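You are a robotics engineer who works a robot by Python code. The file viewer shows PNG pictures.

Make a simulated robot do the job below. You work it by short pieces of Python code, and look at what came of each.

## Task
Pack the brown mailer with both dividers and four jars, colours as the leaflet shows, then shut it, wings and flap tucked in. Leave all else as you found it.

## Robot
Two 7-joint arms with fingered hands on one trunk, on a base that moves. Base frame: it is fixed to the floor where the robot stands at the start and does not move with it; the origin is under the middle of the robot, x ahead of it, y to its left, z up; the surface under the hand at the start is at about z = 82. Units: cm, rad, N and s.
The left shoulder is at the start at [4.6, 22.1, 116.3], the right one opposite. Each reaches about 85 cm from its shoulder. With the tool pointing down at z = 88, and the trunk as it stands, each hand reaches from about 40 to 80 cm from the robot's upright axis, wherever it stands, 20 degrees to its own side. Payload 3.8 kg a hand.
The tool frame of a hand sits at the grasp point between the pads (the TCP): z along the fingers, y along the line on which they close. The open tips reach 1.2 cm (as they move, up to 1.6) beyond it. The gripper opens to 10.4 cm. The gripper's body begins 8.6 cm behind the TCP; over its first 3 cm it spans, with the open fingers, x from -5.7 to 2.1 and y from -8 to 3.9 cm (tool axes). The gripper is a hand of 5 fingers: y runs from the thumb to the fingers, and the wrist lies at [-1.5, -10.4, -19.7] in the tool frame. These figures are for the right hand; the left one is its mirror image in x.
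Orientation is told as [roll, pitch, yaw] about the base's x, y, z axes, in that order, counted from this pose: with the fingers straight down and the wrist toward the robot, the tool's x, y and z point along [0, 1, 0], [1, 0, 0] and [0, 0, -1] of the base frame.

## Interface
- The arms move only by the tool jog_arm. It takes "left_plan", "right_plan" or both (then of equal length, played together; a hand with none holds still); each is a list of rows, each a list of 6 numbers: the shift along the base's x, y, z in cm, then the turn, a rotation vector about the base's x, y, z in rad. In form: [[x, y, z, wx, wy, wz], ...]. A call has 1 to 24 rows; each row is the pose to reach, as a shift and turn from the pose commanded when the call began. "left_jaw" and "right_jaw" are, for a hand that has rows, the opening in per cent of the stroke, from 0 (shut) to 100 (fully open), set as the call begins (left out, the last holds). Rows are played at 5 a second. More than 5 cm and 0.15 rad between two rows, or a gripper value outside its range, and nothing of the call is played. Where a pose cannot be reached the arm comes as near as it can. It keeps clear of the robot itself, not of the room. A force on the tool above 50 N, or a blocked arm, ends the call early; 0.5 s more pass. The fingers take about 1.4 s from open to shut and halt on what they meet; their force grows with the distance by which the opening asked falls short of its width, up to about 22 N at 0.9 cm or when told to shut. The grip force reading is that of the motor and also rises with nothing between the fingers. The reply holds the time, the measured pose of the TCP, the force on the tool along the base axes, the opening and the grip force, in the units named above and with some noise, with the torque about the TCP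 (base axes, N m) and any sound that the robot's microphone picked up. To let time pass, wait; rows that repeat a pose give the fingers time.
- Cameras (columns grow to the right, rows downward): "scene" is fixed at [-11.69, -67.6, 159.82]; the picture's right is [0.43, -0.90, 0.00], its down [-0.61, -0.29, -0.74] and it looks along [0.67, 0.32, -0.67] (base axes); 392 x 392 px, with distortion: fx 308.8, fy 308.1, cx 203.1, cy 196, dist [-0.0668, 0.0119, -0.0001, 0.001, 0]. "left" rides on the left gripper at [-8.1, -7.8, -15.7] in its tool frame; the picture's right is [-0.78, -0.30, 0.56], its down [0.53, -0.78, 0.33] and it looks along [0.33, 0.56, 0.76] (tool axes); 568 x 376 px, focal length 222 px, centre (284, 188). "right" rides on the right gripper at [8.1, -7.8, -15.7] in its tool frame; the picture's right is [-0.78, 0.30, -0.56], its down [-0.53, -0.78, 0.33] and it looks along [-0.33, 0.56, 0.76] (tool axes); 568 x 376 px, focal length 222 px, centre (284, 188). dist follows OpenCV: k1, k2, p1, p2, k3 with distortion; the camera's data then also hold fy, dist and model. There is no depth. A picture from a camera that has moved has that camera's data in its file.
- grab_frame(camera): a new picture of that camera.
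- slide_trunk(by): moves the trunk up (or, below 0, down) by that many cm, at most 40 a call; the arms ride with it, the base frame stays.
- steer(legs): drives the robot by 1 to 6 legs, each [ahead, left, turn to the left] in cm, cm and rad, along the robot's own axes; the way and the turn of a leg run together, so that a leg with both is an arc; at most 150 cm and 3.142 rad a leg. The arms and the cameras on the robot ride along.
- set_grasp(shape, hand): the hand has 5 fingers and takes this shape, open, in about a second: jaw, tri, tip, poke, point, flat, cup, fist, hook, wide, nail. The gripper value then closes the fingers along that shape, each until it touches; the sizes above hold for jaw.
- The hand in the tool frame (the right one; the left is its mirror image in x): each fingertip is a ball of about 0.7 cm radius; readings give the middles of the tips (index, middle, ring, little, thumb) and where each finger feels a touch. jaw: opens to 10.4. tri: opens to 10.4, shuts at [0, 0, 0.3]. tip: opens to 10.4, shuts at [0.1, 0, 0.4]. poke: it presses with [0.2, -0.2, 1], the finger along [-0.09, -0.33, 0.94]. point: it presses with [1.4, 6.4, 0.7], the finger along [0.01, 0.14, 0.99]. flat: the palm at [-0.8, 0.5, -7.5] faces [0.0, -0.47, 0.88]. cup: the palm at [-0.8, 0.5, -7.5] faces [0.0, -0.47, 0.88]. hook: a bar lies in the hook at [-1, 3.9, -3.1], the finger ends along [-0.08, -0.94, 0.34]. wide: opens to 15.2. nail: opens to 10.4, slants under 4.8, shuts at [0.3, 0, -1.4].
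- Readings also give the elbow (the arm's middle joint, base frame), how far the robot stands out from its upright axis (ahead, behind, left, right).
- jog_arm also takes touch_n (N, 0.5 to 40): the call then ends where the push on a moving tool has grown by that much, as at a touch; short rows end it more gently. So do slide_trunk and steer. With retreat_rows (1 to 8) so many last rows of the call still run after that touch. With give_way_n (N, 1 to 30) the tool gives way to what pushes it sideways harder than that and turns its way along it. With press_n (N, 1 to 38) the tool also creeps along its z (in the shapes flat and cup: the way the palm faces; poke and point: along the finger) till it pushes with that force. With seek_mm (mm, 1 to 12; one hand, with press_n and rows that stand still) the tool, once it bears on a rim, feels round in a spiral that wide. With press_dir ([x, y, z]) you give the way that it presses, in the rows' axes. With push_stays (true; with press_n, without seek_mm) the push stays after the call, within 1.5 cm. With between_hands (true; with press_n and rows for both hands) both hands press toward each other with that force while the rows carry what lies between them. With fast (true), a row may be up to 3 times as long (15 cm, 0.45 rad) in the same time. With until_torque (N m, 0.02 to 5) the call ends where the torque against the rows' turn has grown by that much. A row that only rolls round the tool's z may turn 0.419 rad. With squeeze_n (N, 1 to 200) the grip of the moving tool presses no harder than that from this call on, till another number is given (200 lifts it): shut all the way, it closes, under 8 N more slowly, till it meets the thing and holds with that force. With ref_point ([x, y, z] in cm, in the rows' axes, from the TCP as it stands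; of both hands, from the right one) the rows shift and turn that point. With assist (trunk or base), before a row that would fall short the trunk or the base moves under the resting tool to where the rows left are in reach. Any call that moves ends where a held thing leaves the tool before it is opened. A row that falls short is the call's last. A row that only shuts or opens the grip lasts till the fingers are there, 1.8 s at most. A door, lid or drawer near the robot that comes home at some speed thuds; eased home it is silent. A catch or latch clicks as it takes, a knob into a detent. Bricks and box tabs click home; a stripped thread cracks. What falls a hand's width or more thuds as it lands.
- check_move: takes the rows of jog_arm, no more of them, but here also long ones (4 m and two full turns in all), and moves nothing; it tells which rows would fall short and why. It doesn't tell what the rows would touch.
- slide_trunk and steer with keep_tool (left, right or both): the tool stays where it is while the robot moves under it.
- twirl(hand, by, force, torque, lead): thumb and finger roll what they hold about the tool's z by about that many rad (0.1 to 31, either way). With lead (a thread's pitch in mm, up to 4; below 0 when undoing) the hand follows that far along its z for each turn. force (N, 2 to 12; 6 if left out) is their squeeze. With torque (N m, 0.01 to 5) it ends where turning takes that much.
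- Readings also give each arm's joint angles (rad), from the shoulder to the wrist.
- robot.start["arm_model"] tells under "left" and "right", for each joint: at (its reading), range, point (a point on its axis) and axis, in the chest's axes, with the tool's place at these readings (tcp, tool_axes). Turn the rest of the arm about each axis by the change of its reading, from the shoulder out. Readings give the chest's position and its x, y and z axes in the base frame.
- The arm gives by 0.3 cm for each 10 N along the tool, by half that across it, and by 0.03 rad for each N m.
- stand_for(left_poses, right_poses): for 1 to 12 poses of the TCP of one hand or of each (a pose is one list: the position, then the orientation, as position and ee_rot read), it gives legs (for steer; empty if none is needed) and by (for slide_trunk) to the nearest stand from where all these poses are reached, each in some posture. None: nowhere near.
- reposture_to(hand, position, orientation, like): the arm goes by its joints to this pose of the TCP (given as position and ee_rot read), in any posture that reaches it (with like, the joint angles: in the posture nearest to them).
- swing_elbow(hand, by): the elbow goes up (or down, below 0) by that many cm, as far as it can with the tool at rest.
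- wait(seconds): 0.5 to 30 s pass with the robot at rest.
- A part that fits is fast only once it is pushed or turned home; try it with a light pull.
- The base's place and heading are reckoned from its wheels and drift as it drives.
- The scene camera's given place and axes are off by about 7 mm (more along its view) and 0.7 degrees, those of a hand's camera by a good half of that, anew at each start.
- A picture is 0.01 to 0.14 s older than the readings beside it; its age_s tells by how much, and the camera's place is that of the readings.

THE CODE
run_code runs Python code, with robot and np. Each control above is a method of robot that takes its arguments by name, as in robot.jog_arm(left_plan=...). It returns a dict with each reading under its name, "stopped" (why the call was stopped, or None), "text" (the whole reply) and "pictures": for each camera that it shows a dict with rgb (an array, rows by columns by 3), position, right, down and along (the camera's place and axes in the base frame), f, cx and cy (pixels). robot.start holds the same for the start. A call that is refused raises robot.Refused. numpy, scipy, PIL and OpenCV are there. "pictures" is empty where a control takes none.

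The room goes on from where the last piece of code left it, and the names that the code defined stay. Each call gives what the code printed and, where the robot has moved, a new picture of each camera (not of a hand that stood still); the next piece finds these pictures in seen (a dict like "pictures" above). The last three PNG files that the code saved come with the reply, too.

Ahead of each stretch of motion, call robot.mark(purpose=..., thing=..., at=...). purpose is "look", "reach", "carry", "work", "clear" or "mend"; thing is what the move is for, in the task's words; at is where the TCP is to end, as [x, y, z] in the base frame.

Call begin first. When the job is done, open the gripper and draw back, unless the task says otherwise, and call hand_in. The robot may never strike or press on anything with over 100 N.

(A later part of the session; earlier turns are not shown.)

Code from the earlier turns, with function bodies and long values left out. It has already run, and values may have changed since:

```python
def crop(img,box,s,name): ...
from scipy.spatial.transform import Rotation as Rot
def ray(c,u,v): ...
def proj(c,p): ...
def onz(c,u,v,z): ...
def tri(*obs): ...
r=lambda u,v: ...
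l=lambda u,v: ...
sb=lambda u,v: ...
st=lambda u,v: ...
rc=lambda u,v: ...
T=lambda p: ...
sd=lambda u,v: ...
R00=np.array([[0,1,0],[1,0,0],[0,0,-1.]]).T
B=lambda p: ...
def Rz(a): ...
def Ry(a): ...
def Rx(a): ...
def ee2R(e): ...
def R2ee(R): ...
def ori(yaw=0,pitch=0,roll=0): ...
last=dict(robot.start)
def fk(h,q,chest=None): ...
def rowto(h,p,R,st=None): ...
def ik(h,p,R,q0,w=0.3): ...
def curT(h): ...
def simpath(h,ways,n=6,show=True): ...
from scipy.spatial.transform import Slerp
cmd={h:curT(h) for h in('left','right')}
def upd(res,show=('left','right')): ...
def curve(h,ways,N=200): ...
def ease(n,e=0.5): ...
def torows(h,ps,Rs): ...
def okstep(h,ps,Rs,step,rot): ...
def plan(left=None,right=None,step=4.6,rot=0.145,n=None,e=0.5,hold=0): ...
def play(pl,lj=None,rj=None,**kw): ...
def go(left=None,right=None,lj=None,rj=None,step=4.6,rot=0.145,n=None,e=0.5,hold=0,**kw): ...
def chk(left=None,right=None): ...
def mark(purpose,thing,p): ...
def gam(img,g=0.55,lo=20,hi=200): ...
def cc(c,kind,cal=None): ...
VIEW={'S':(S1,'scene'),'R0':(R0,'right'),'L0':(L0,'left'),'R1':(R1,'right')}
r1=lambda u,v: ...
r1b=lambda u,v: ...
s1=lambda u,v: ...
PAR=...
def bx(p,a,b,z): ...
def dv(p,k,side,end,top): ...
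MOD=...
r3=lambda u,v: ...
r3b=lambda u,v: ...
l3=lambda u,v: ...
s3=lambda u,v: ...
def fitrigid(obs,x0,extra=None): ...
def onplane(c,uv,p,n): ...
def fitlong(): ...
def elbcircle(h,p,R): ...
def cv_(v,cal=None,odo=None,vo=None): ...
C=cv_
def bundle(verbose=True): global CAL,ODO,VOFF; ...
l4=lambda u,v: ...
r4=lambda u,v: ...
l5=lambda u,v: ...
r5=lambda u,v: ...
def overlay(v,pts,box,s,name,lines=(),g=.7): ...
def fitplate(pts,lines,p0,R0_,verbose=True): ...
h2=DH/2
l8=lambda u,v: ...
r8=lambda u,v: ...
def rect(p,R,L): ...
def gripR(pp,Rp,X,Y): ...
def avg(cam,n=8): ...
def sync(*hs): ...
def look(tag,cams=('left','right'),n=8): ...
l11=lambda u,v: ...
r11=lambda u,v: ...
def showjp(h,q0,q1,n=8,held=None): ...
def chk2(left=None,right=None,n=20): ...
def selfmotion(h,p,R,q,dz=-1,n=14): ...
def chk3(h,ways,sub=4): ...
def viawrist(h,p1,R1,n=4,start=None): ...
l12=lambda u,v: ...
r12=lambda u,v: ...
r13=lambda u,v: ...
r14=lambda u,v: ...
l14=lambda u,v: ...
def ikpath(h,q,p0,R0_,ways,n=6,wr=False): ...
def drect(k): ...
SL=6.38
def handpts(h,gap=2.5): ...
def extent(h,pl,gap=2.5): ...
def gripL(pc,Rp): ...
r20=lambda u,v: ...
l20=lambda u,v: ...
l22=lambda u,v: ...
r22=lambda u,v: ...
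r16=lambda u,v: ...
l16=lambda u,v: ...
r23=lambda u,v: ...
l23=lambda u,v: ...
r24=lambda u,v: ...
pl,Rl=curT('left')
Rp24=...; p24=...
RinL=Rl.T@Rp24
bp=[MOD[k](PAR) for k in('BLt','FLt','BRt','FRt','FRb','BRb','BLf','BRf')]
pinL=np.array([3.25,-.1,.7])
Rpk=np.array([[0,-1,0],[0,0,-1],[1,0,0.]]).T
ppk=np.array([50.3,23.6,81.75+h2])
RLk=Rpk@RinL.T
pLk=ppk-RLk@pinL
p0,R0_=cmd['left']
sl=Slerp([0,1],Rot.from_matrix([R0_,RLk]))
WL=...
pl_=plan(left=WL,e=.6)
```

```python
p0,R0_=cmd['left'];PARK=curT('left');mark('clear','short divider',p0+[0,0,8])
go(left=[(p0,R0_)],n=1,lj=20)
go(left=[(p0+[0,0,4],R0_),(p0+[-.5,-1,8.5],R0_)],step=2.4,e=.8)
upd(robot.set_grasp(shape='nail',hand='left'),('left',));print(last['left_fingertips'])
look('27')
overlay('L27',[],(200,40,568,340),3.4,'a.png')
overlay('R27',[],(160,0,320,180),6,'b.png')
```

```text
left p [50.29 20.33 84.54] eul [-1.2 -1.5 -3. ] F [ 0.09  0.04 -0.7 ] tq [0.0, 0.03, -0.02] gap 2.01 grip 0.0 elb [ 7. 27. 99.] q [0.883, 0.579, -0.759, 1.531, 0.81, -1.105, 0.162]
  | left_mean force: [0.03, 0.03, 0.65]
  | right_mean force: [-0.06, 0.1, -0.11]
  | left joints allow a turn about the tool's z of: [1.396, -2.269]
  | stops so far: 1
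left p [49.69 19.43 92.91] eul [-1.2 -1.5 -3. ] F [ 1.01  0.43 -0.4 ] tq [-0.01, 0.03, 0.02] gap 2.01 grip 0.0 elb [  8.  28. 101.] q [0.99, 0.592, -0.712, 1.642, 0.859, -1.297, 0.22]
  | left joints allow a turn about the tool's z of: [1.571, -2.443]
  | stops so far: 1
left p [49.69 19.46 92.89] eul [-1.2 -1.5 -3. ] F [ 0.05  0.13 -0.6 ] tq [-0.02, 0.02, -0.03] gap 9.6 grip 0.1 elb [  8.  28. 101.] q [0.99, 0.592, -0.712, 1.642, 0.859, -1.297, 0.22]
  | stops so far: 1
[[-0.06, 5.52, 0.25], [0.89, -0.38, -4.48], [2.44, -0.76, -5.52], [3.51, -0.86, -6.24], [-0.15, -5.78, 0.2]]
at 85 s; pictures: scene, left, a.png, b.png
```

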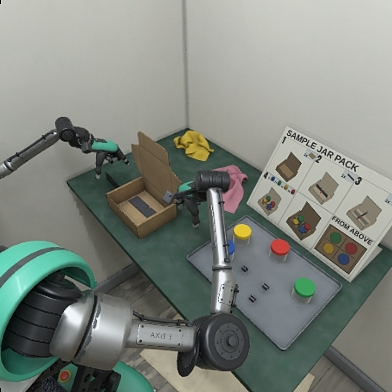

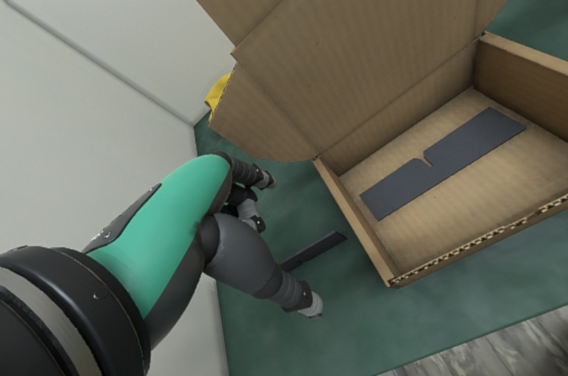

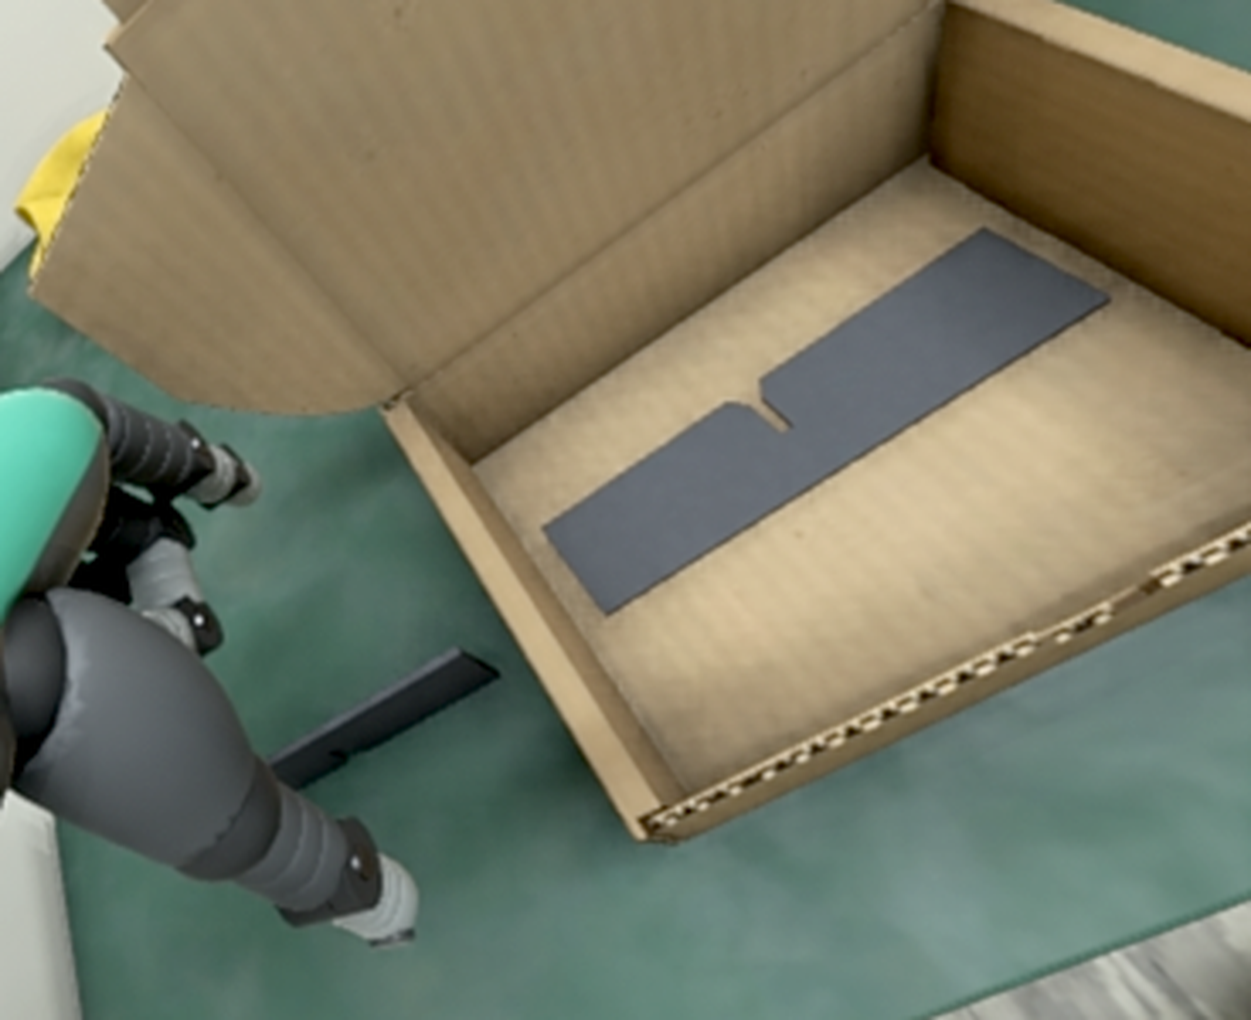

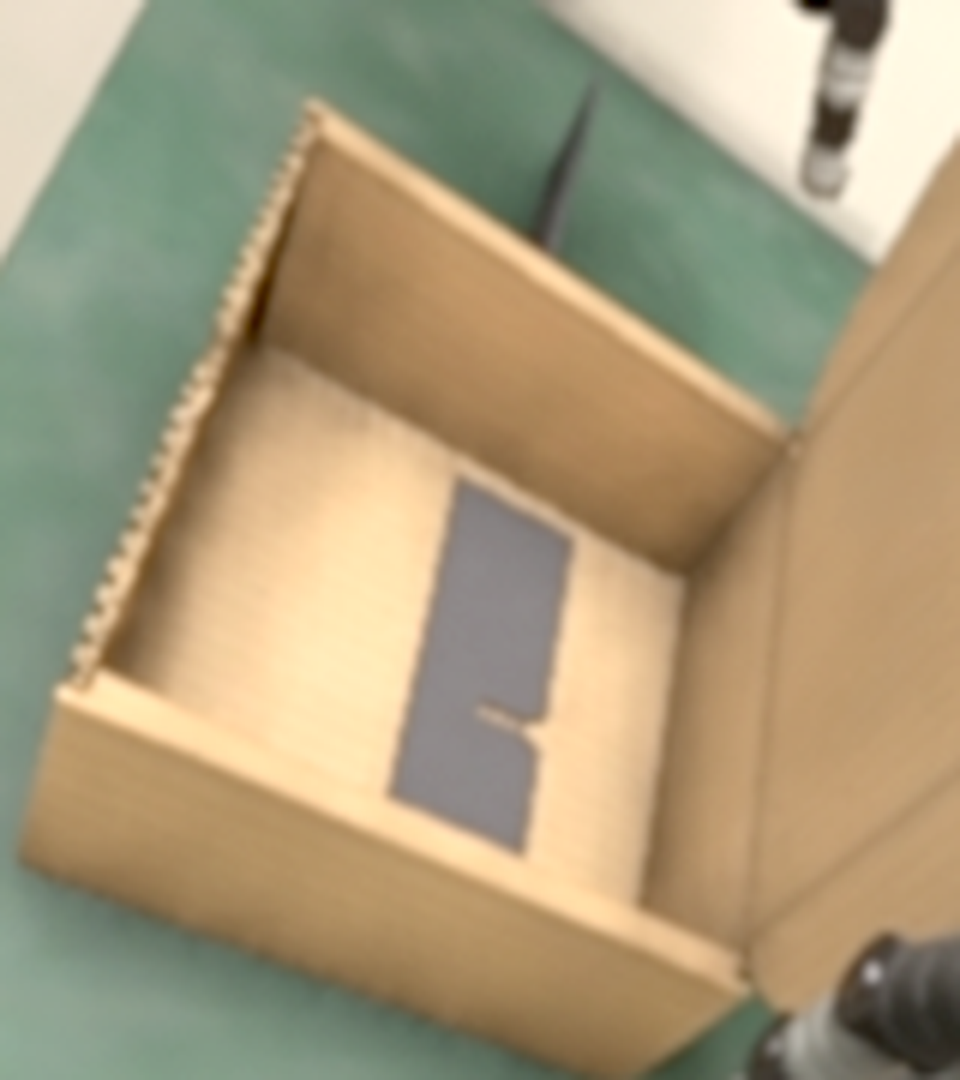

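```python
l27=lambda u,v:(200+u/3.4,40+v/3.4);r27=lambda u,v:(160+u/6,v/6)
cs=[onz(C('L27'),*l27(*p),82.4) for p in[(541,527),(606,614),(1109,297),(984,226)]];print(cs)
print('slot',[onz(C('L27'),*l27(*p),82.4) for p in[(727,401),(759,380),(750,406),(762,397),(783,432),(792,426)]])
print(tri((C('L27'),l27(541,527)),(C('R27'),r27(574,540))),tri((C('L27'),l27(606,614)),(C('R27'),r27(458,477))))
print('BLf',onz(C('L27'),*l27(472,466),82.1),'BRf',onz(C('L27'),*l27(928,155),82.1),'spot',onz(C('L27'),*l27(799,535),82.1))
pc=np.mean(cs,0);Xl=cs[0]+cs[1]-cs[2]-cs[3];Xl/=np.linalg.norm(Xl);yawl=np.degrees(np.arctan2(-Xl[0],Xl[1]));print(pc,yawl)
pN=pc-2.4*Xl;pN[2]=82.1;RN=ori(yawl)
sync('left');mark('mend','long divider',pN+[0,0,1.2])
WL=[((49.3,12,94),ori(0)),(pN+[-1.5,1,10.5],RN),(pN+[-.5,0,7.5],RN)]
print(chk2(left=WL));go(left=WL,lj=50);print(last['left_fingertips'])
look('28')
overlay('R28',[],(160,0,340,180),6,'b.png');overlay('L28',[],(180,100,450,340),4.4,'a.png')
```

```text
[array([53.81, 12.98, 82.4 ]), array([49.88, 12.85, 82.4 ]), array([50.41, -3.14, 82.4 ]), array([54.3 , -3.05, 82.4 ])]
slot [array([54.02,  5.59, 82.4 ]), array([54.04,  4.44, 82.4 ]), array([53.42,  5.21, 82.4 ]), array([53.46,  4.76, 82.4 ]), array([52.05,  5.08, 82.4 ]), array([52.06,  4.77, 82.4 ])]
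(array([53.89, 12.99, 82.24]), array([0.01, 0.01])) (array([49.99, 12.86, 82.19]), array([0.04, 0.04]))
BLf [57.83 13.85 82.1 ] BRf [57.76 -4.19 82.1 ] spot [49.07  6.79 82.1 ]
[52.1   4.91 82.4 ] 1.8435047086519118
every row is in reach
left p [51.66  2.58 89.73] eul [-0.1 -0.3  2. ] F [0.03 0.45 0.6 ] tq [0.0, -0.01, -0.02] gap 5.31 grip 0.0 elb [ 15.  21. 100.] q [1.019, 0.267, -0.962, 1.646, 0.51, -1.408, 0.632]
  | left joints allow a turn about the tool's z of: [1.92, -1.222]
  | stops so far: 1
[[0.02, 3.17, -1.06], [0.91, -0.41, -4.74], [2.47, -0.68, -5.63], [3.58, -0.88, -6.2], [0.02, -3.4, -1.02]]
at 86 s; pictures: scene, left, b.png, a.png
```

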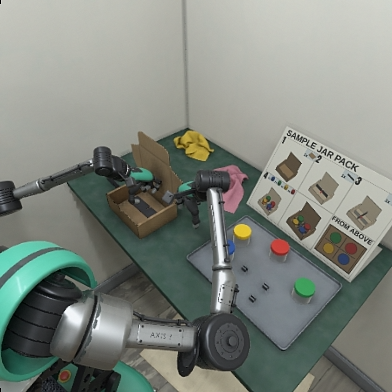

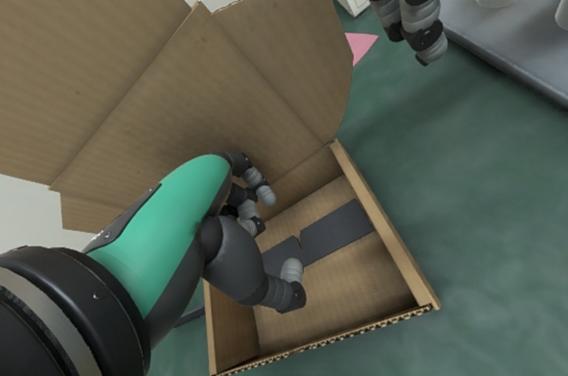

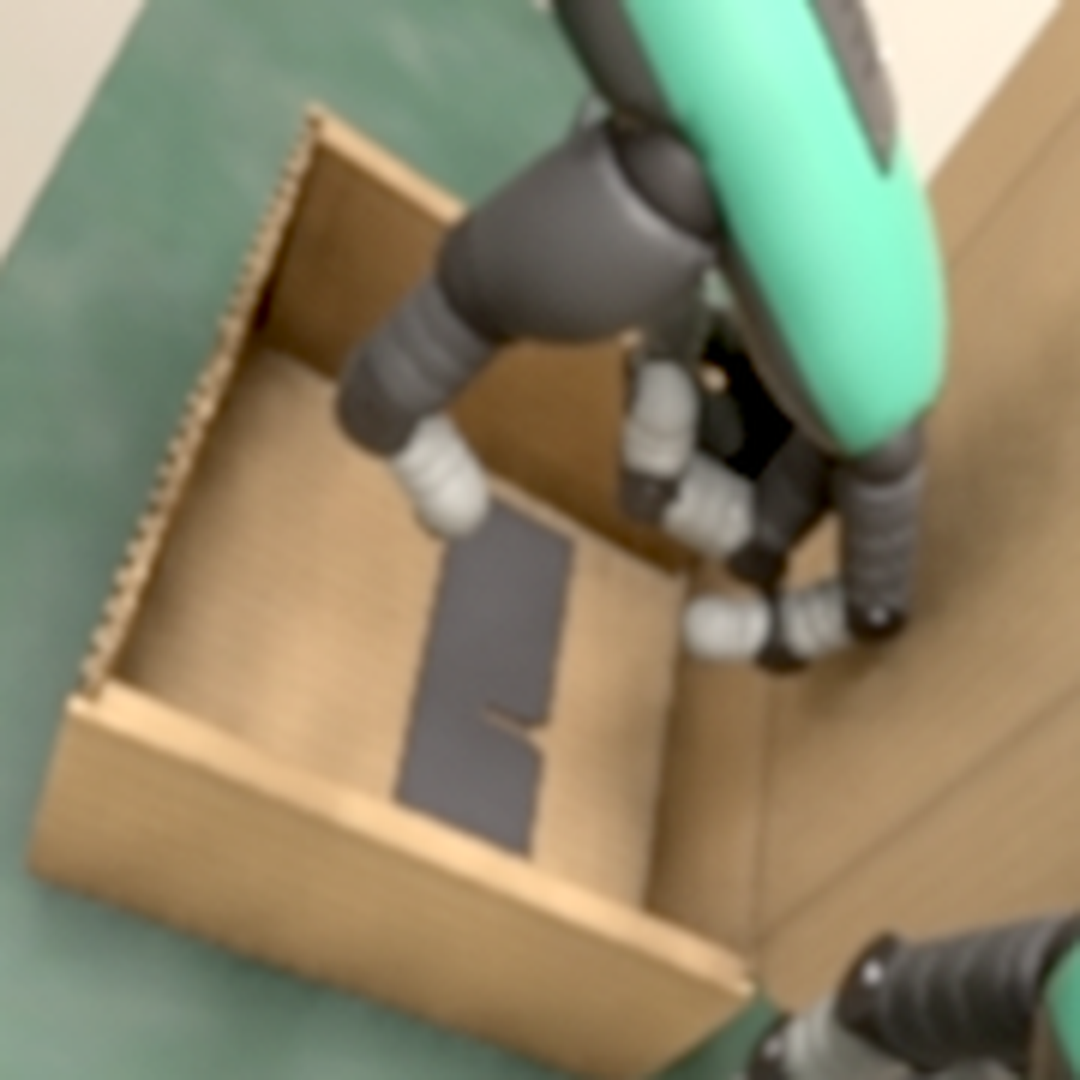

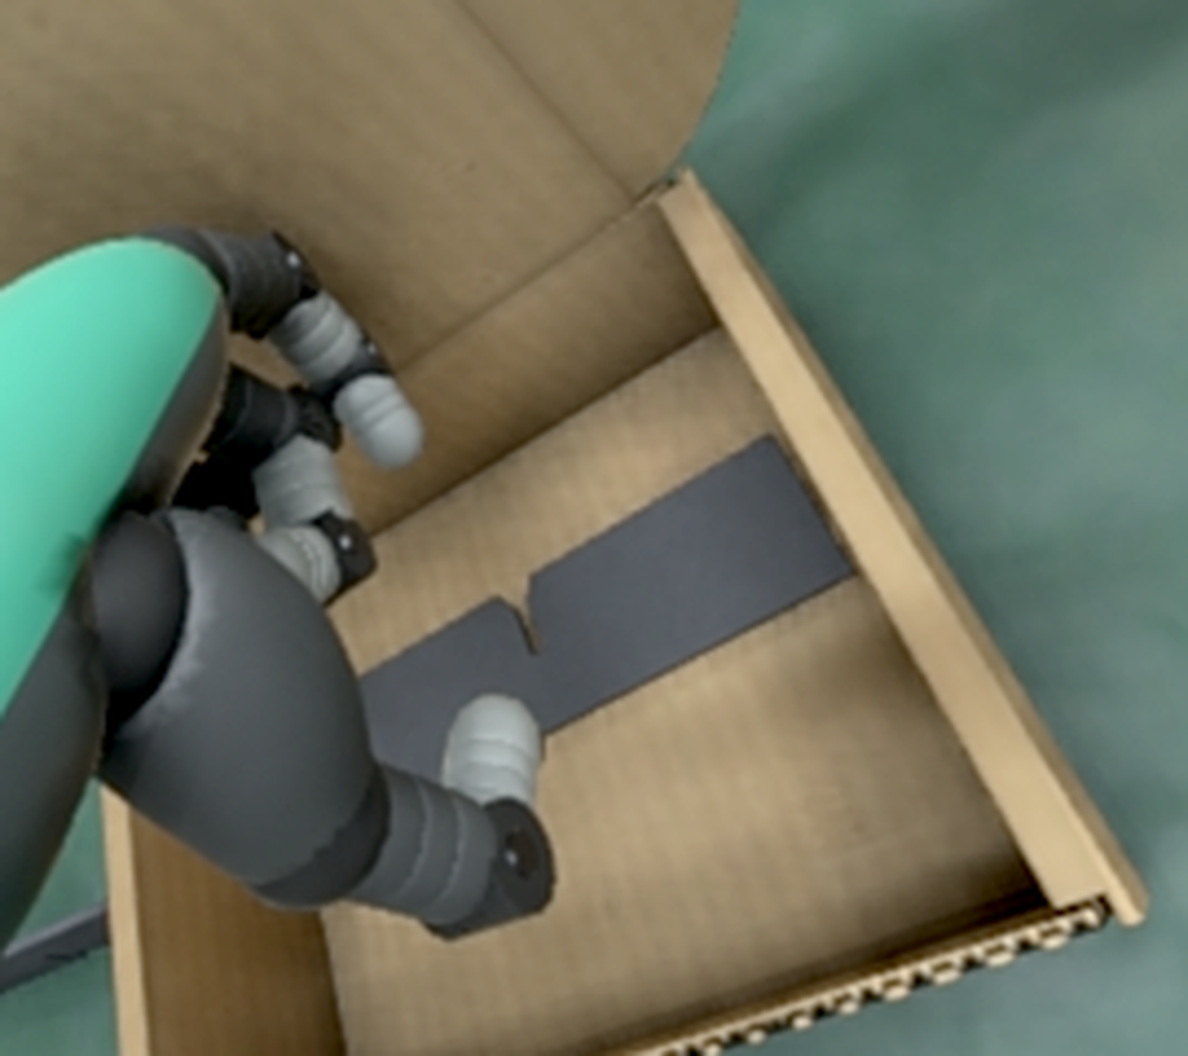

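```python
l28=lambda u,v:(180+u/4.4,100+v/4.4)
pl,Rl=curT('left')
for nm,a,b in[('PIP pin',(880,617),(293,260)),('DIP',(783,660),(371,349)),('tip',(715,627),(392,437)),('thumb tip',(455,502),(495,735)),('thumb IP',(375,410),(514,855))]:
    p,e=tri((C('R28'),r27(*a)),(C('L28'),l28(*b)));print(nm,p,e,Rl.T@(p-pl))
print('long',[onz(C('L28'),*l28(*p),82.35) for p in[(772,432),(500,594),(531,577),(545,737),(853,577)]])
print('back floor edge',[onz(C('L28'),*l28(*p),82.1) for p in[(718,325),(380,535)]],'BRt',onz(C('L28'),*l28(690,168),88.23),'FRt',onz(C('L28'),*l28(1138,922),88.23))
print('R',[onz(C('R28'),*r27(*p),88.23) for p in[(313,100),(66,700),(752,993)]],[onz(C('R27'),*r27(*p),88.23) for p in[(311,96),(55,690),(748,990)]])
```

```text
PIP pin [57.12  1.5  94.02] [0.01 0.01] [-1.27  5.45 -4.26]
DIP [56.35  1.83 91.49] [0.03 0.03] [-0.91  4.67 -1.73]
tip [54.75  2.34 90.85] [0.04 0.04] [-0.35  3.08 -1.1 ]
thumb tip [48.57  2.19 90.44] [0.01 0.01] [-0.28 -3.1  -0.72]
thumb IP [46.45  1.63 91.9 ] [0.05 0.05] [-0.77 -5.23 -2.2 ]
long [array([54.61, -3.26, 82.35]), array([54.26,  5.28, 82.35]), array([54.27,  4.22, 82.35]), array([50.27,  5.31, 82.35]), array([50.59, -3.3 , 82.35])]
back floor edge [array([58.19, -3.32, 82.1 ]), array([57.99,  8.75, 82.1 ])] BRt [58.28 -5.13 88.23] FRt [43.38 -5.12 88.23]
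R [array([43.26, 15.01, 88.23]), array([43.29, -4.94, 88.23]), array([58.27, -4.86, 88.23])] [array([43.18, 15.06, 88.23]), array([43.07, -4.84, 88.23]), array([58.13, -4.85, 88.23])]
at 86 s; pictures: none, as the robot has not moved
```

```python
pN=np.array([51.75,2.5,82.3]);RN=ori(2.2);sync('left')
go(left=[(pN+[-.25,0,5],RN),(pN+[-.15,0,1.2],RN),(pN,RN)],step=2,touch_n=4)
look('29')
overlay('R29',[],(170,50,320,180),7,'b.png');overlay('L29',[],(180,100,450,340),4.4,'a.png')
```

```text
left p [51.91  2.35 82.27] eul [0.3 0.  2. ] F [-0.55 -0.24 -0.4 ] tq [0.02, 0.03, 0.04] gap 5.11 grip 0.1 elb [13. 19. 97.] q [0.923, 0.26, -1.018, 1.548, 0.424, -1.255, 0.634]
  | left joints allow a turn about the tool's z of: [1.745, -1.571]
  | stops so far: 1
at 90 s; pictures: scene, left, b.png, a.png
```

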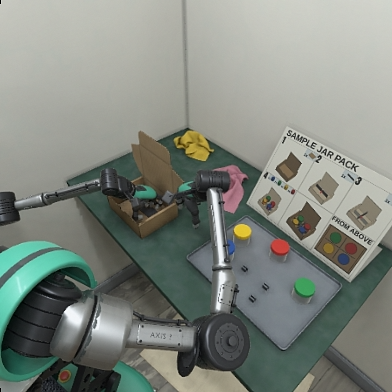

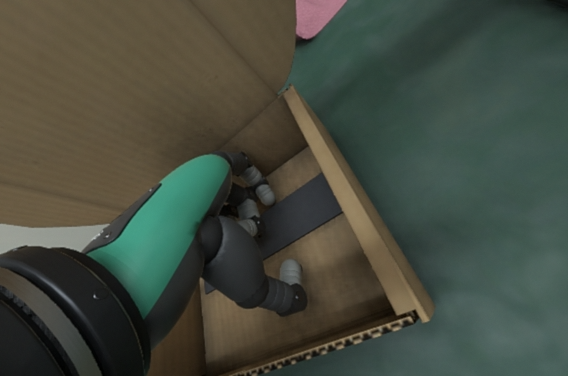

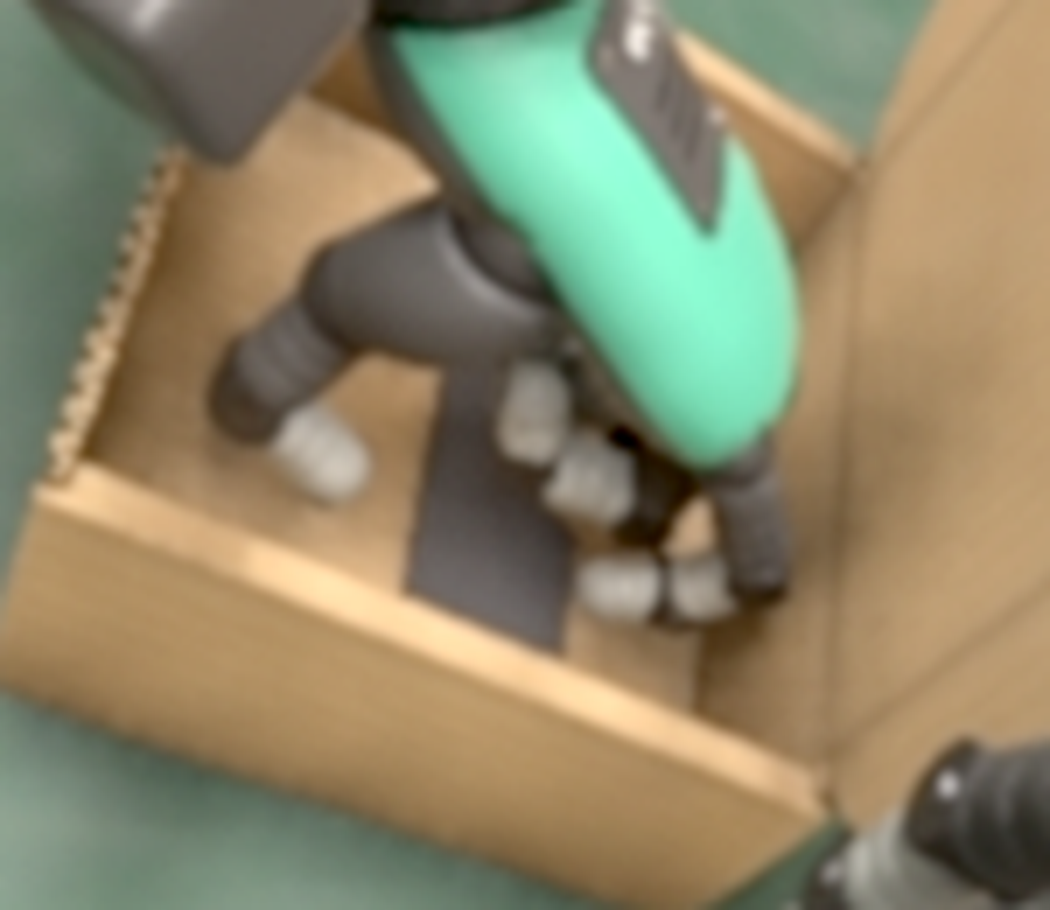

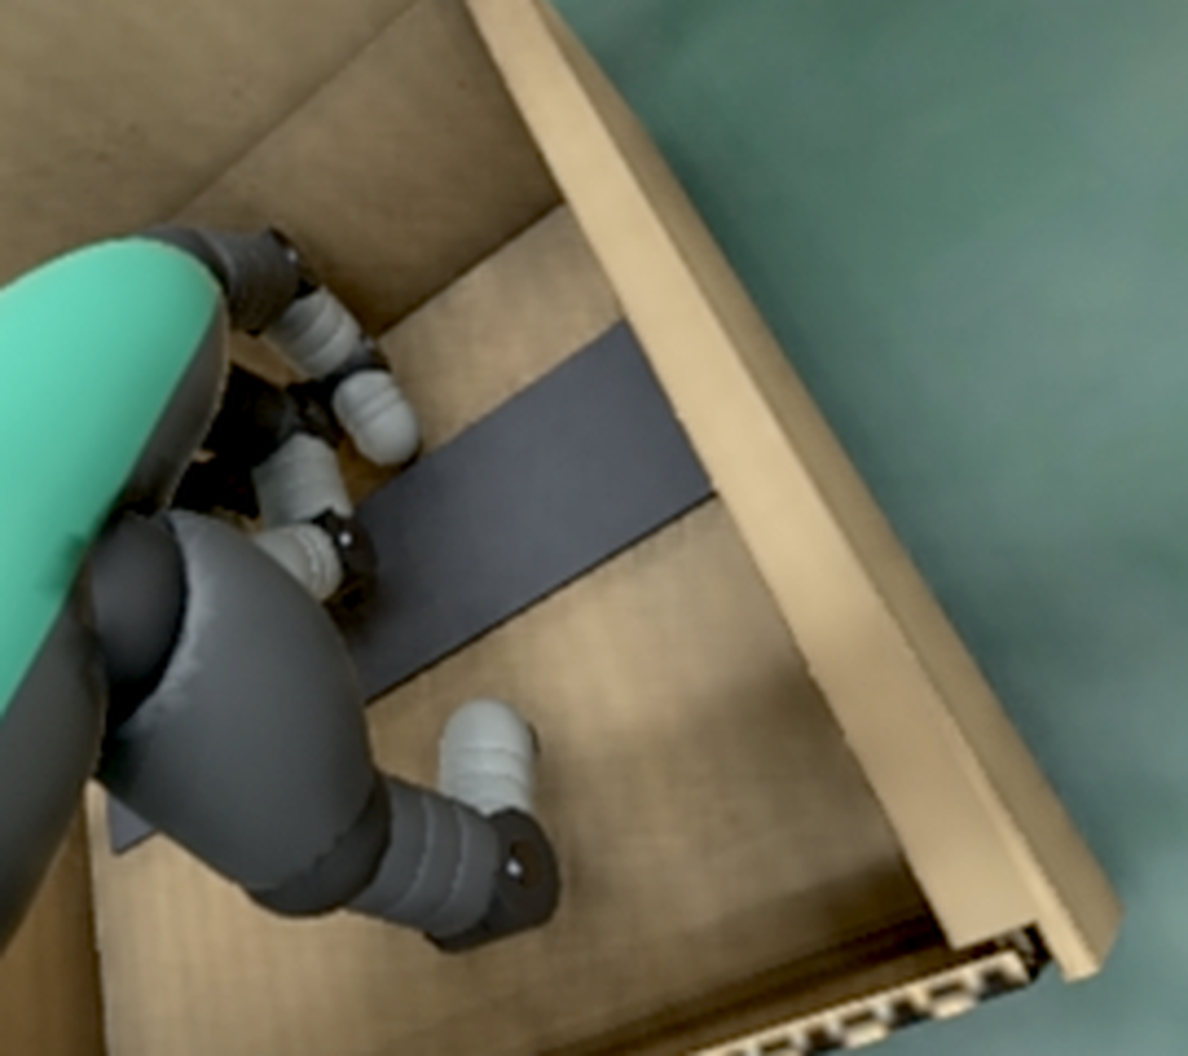

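```python
print(last['left_fingertips'])
print('long',[onz(C('L29'),*l28(*p),82.35) for p in[(625,322),(420,460),(715,490),(368,700),(115,850)]])
print('back floor edge',[onz(C('L29'),*l28(*p),82.1) for p in[(563,203),(385,332)]])
print('R',[onz(C('R29'),170+p[0]/7,50+p[1]/7,88.23) for p in[(33,490),(828,818)]])
pl,Rl=curT('left');print([pl+Rl@np.array(t) for t in last['left_fingertips']])
```

```text
[[-0.01, 3.32, -1.08], [0.91, -0.34, -4.71], [2.42, -0.69, -5.51], [3.6, -0.73, -6.16], [0.04, -3.41, -1.16]]
long [array([54.67, -2.81, 82.35]), array([54.5 ,  2.32, 82.35]), array([50.84, -2.94, 82.35]), array([50.43,  4.96, 82.35]), array([50.11, 12.49, 82.35])]
back floor edge [array([58.24, -2.67, 82.1 ]), array([58.14,  2.36, 82.1 ])]
R [array([43.73, -5.17, 88.23]), array([58.75, -4.9 , 88.23])]
[array([55.23,  2.44, 83.35]), array([51.54,  3.22, 86.98]), array([51.14,  4.71, 87.79]), array([51.06,  5.89, 88.45]), array([48.5 ,  2.26, 83.43])]
at 90 s; pictures: none, as the robot has not moved
```

```python
sync('left');p0,R0_=cmd['left']
go(left=[(p0+[-.05,0,0],R0_)],n=6,press_n=3);print(last['left_fingertips'])
go(left=[cmd['left']],n=5,press_n=3,lj=44);print(last['left_fingertips'])
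look('30')
overlay('R30',[],(170,50,320,180),7,'b.png');overlay('L30',[],(180,100,450,340),4.4,'a.png')
```

```text
left p [51.89  2.31 82.1 ] eul [ 0.3 -0.2  2. ] F [0.45 0.73 3.5 ] tq [-0.02, -0.03, 0.05] gap 5.25 grip 0.1 elb [13. 19. 97.] q [0.918, 0.26, -1.018, 1.546, 0.417, -1.246, 0.637]
  | left_touch: [[-0.43, 3.13, -0.28], -, -, -, [0.33, -2.98, -0.28]]
  | left joints allow a turn about the tool's z of: [1.745, -1.571]
  | stops so far: 1
[[-0.01, 3.32, -1.08], [0.91, -0.34, -4.71], [2.42, -0.69, -5.51], [3.6, -0.73, -6.16], [0.04, -3.41, -1.16]]
left p [51.93  2.42 81.8 ] eul [0.2 0.1 1.9] F [-0.59  1.38  0.6 ] tq [0.0, 0.02, -0.01] gap 4.58 grip 0.1 elb [13. 20. 97.] q [0.916, 0.26, -1.019, 1.545, 0.417, -1.244, 0.635]
  | left_mean force: [-1.16, 0.24, 1.46]
  | right_mean force: [0.09, -0.01, 0.09]
  | left joints allow a turn about the tool's z of: [1.745, -1.571]
  | stops so far: 1
  | stopped in row 3 (left hand): the held thing left the tool; the commanded pose is now the measured one
STOPPED stopped in row 3 (left hand): the held thing left the tool; the commanded pose is now the measured one
[[-0.15, 3.01, -1.37], [0.91, -0.34, -4.71], [2.46, -0.71, -5.63], [3.6, -0.73, -6.16], [-0.17, -3.06, -1.54]]
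at 93 s; pictures: scene, left, b.png, a.png
```

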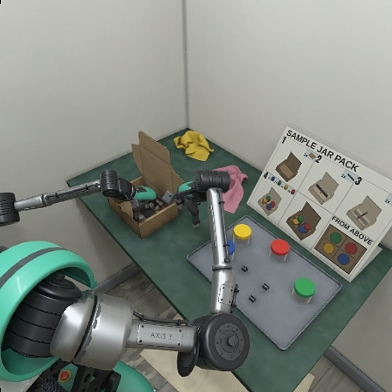

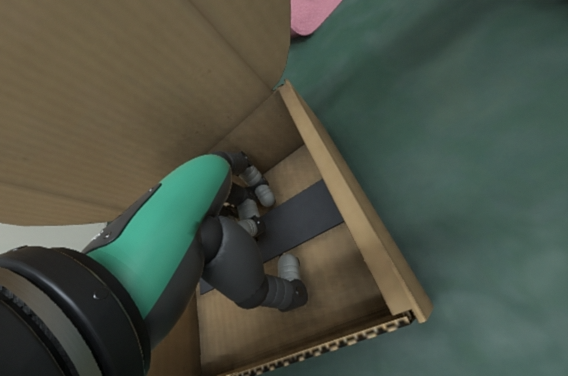

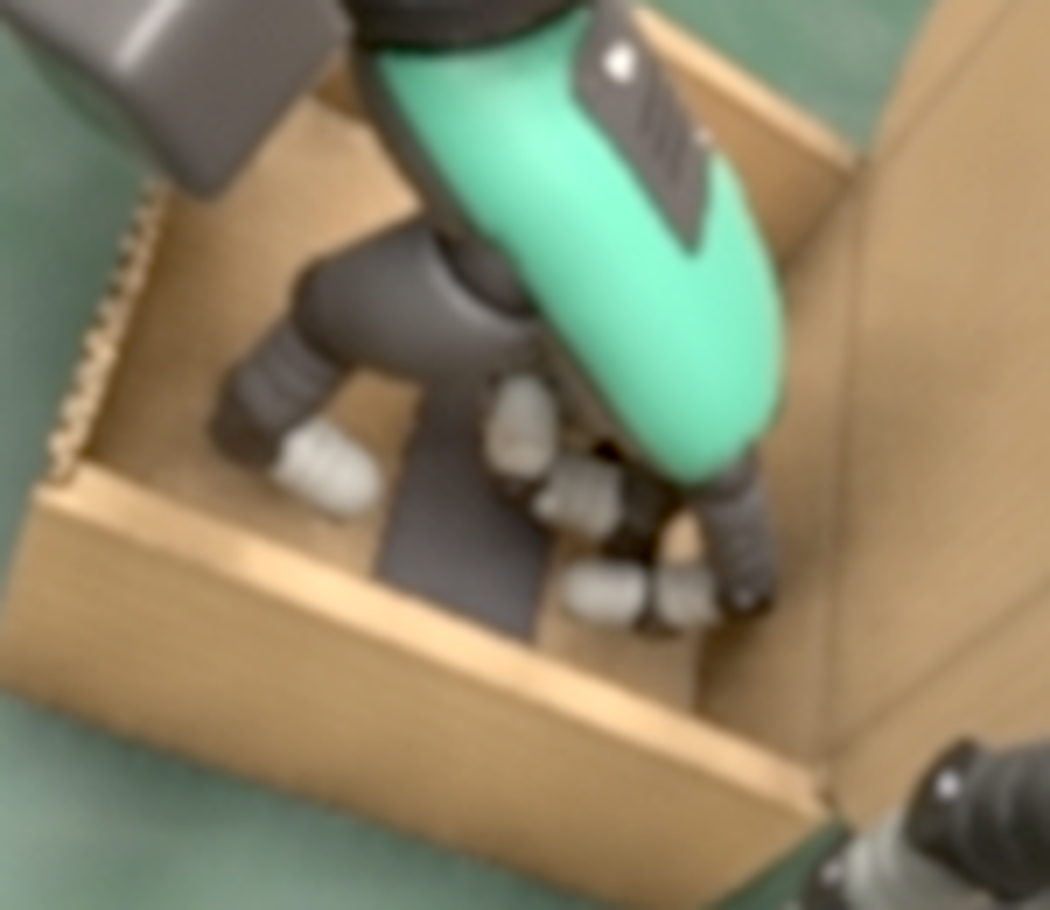

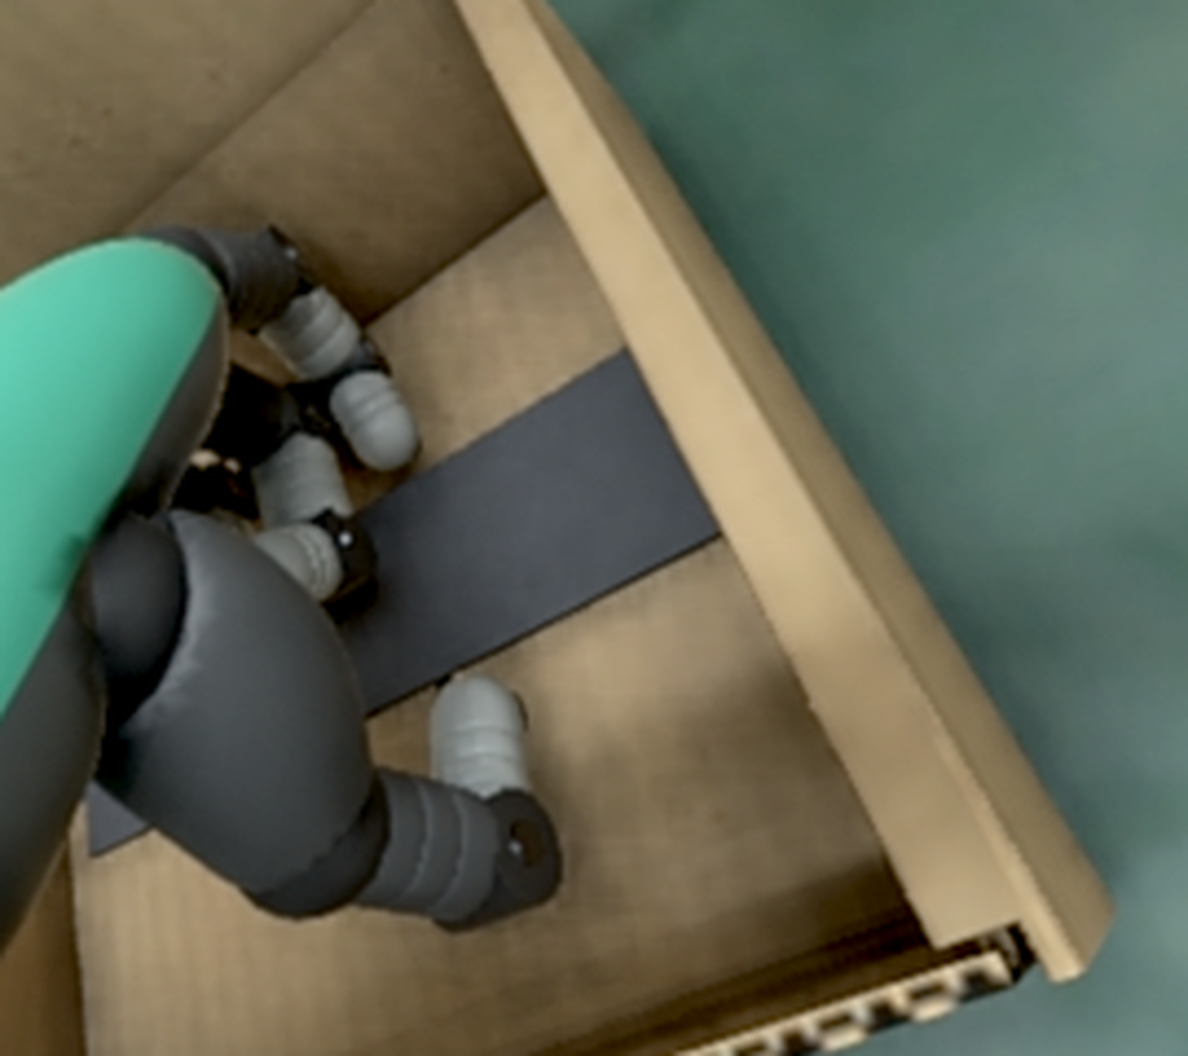

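```python
sync('left')
go(left=[cmd['left']],n=5,press_n=3);print(last['left_fingertips'])
go(left=[cmd['left']],n=5,press_n=3,lj=0,squeeze_n=5);print(last['left_fingertips'])
look('31')
overlay('R31',[],(170,50,320,180),7,'b.png');overlay('L31',[],(180,100,450,340),4.4,'a.png')
```

```text
left p [51.85  2.33 81.7 ] eul [0.2 0.1 1.9] F [-0.22  0.01  5.  ] tq [0.01, -0.04, -0.02] gap 4.58 grip 0.0 elb [13. 20. 97.] q [0.915, 0.258, -1.019, 1.539, 0.415, -1.241, 0.634]
  | left_mean force: [-0.16, -0.11, 2.22]
  | left_touch: [[-0.5, 2.64, -0.56], -, -, -, [0.2, -2.62, -0.61]]
  | right_mean force: [0.05, 0.06, -0.15]
  | left joints allow a turn about the tool's z of: [1.745, -1.571]
  | stops so far: 1
[[-0.15, 3.01, -1.37], [0.91, -0.34, -4.71], [2.47, -0.69, -5.5], [3.6, -0.73, -6.16], [-0.17, -3.06, -1.54]]
left p [51.85  2.35 81.68] eul [0.2 0.  2. ] F [-0.33  1.27  2.8 ] tq [-0.02, -0.02, 0.03] gap 3.51 grip 5.0 elb [13. 19. 97.] q [0.913, 0.26, -1.019, 1.543, 0.414, -1.239, 0.637]
  | left_mean force: [0.71, 0.19, 3.27]
  | left_touch: [[-0.02, 1.97, -0.81], -, -, -, [0.12, -2.02, -0.82]]
  | right_mean force: [-0.08, -0.17, 0.07]
  | left joints allow a turn about the tool's z of: [1.745, -1.571]
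  | stops so far: 1
[[-0.18, 2.4, -1.36], [0.89, -0.27, -5.45], [2.51, -0.79, -6.22], [3.5, -0.79, -6.64], [-0.23, -2.62, -1.48]]
at 96 s; pictures: scene, left, b.png, a.png
```

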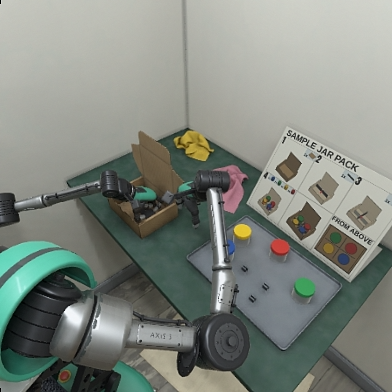

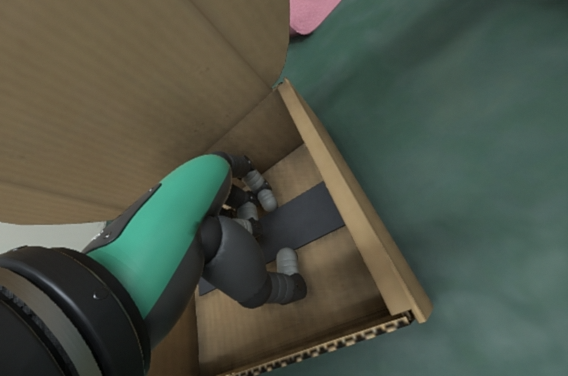

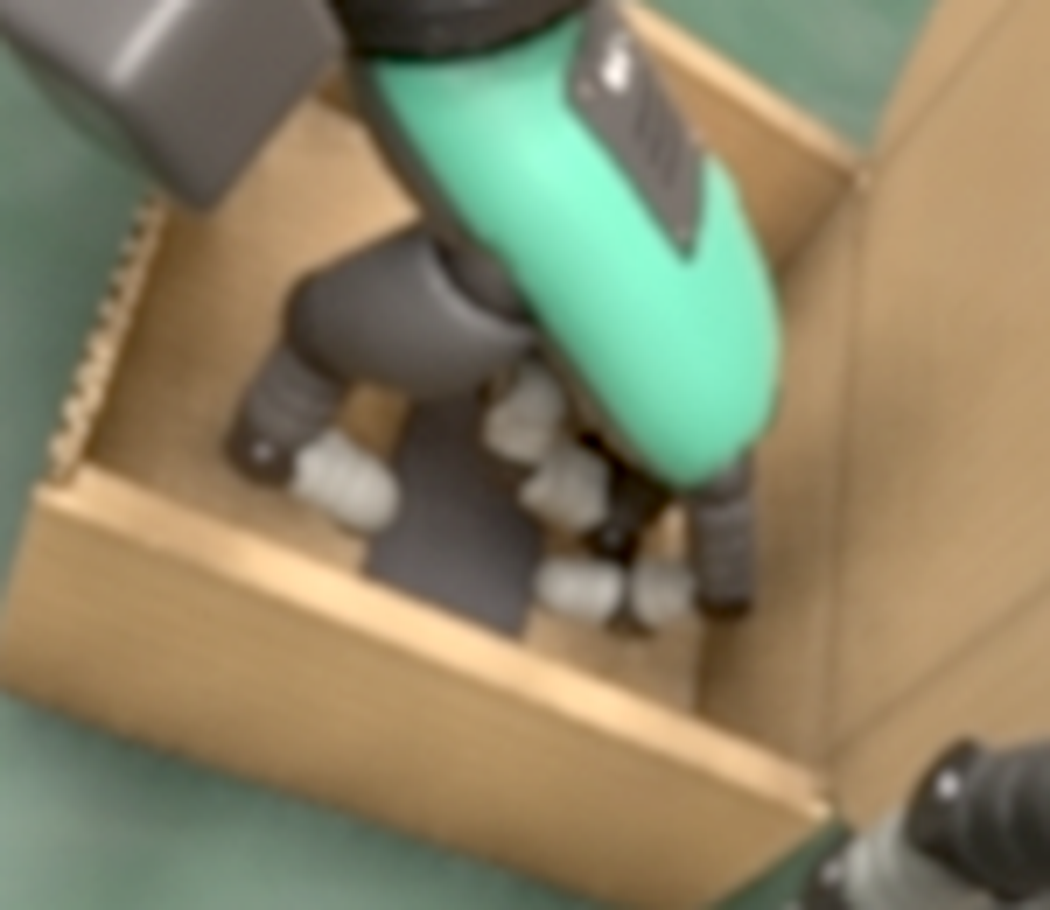

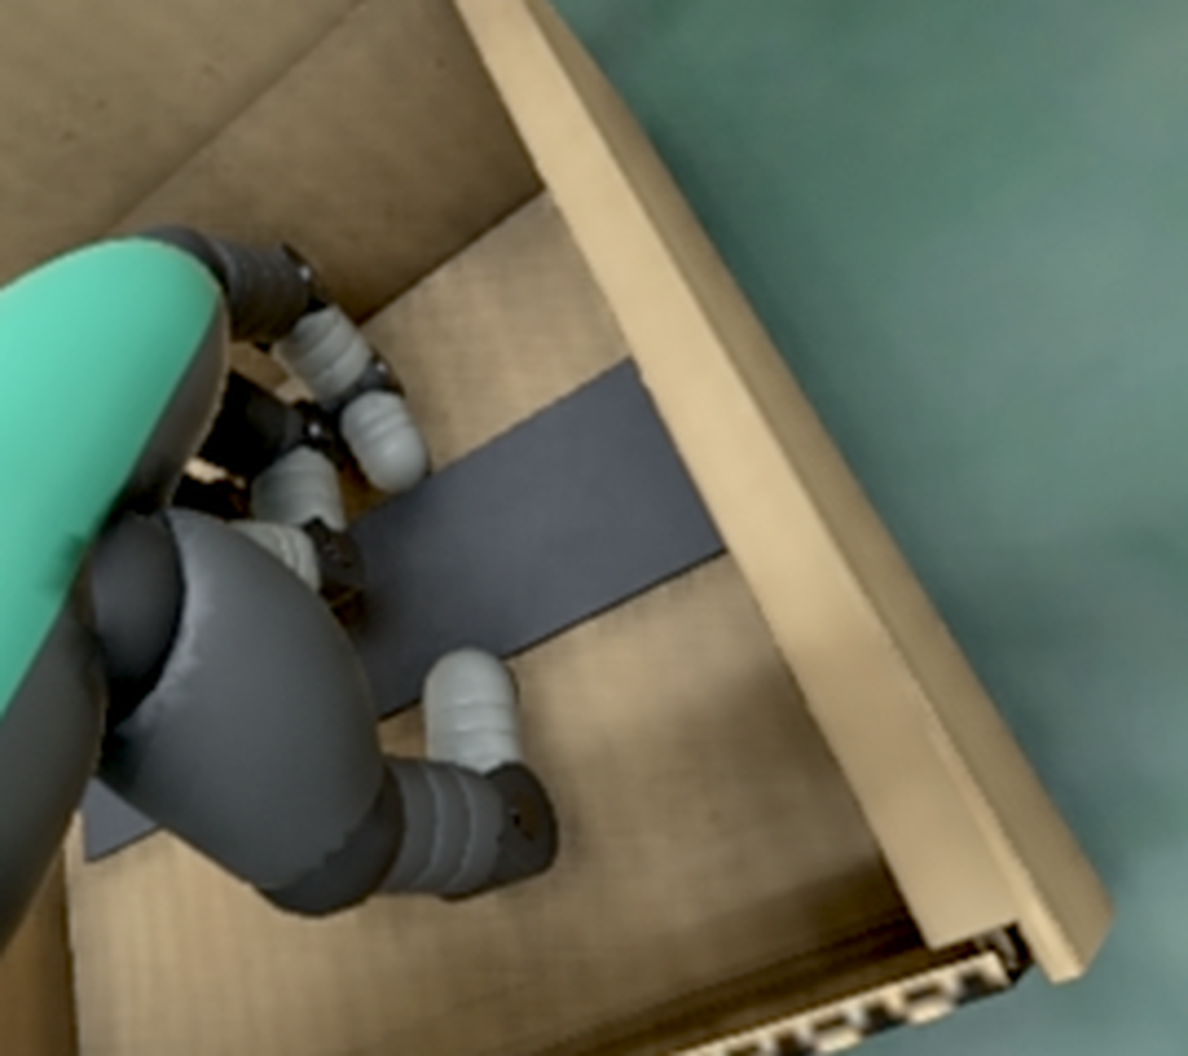

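```python
p0,R0_=cmd['left'];mark('mend','long divider',p0+[-1,0,8])
go(left=[(p0+[-.5,0,3.2],R0_)],n=5,e=.3);print(last['left_fingertips'])
look('32')
overlay('R32',[],(170,50,320,180),7,'b.png');overlay('L32',[],(180,100,450,340),4.4,'a.png')
```

```text
left p [51.23  2.34 84.75] eul [ 0.3 -0.2  2. ] F [ 0.21 -0.24  0.4 ] tq [-0.02, 0.01, 0.01] gap 3.46 grip 4.9 elb [13. 20. 98.] q [0.937, 0.271, -0.993, 1.611, 0.442, -1.321, 0.635]
  | left_touch: [[0.28, 2.0, -0.73], -, -, -, [0.09, -1.98, -0.69]]
  | left joints allow a turn about the tool's z of: [1.92, -1.571]
  | stops so far: 1
[[-0.18, 2.4, -1.36], [0.92, -0.31, -5.69], [2.5, -0.45, -6.36], [3.64, -0.6, -6.91], [-0.23, -2.62, -1.48]]
at 97 s; pictures: scene, left, b.png, a.png
```

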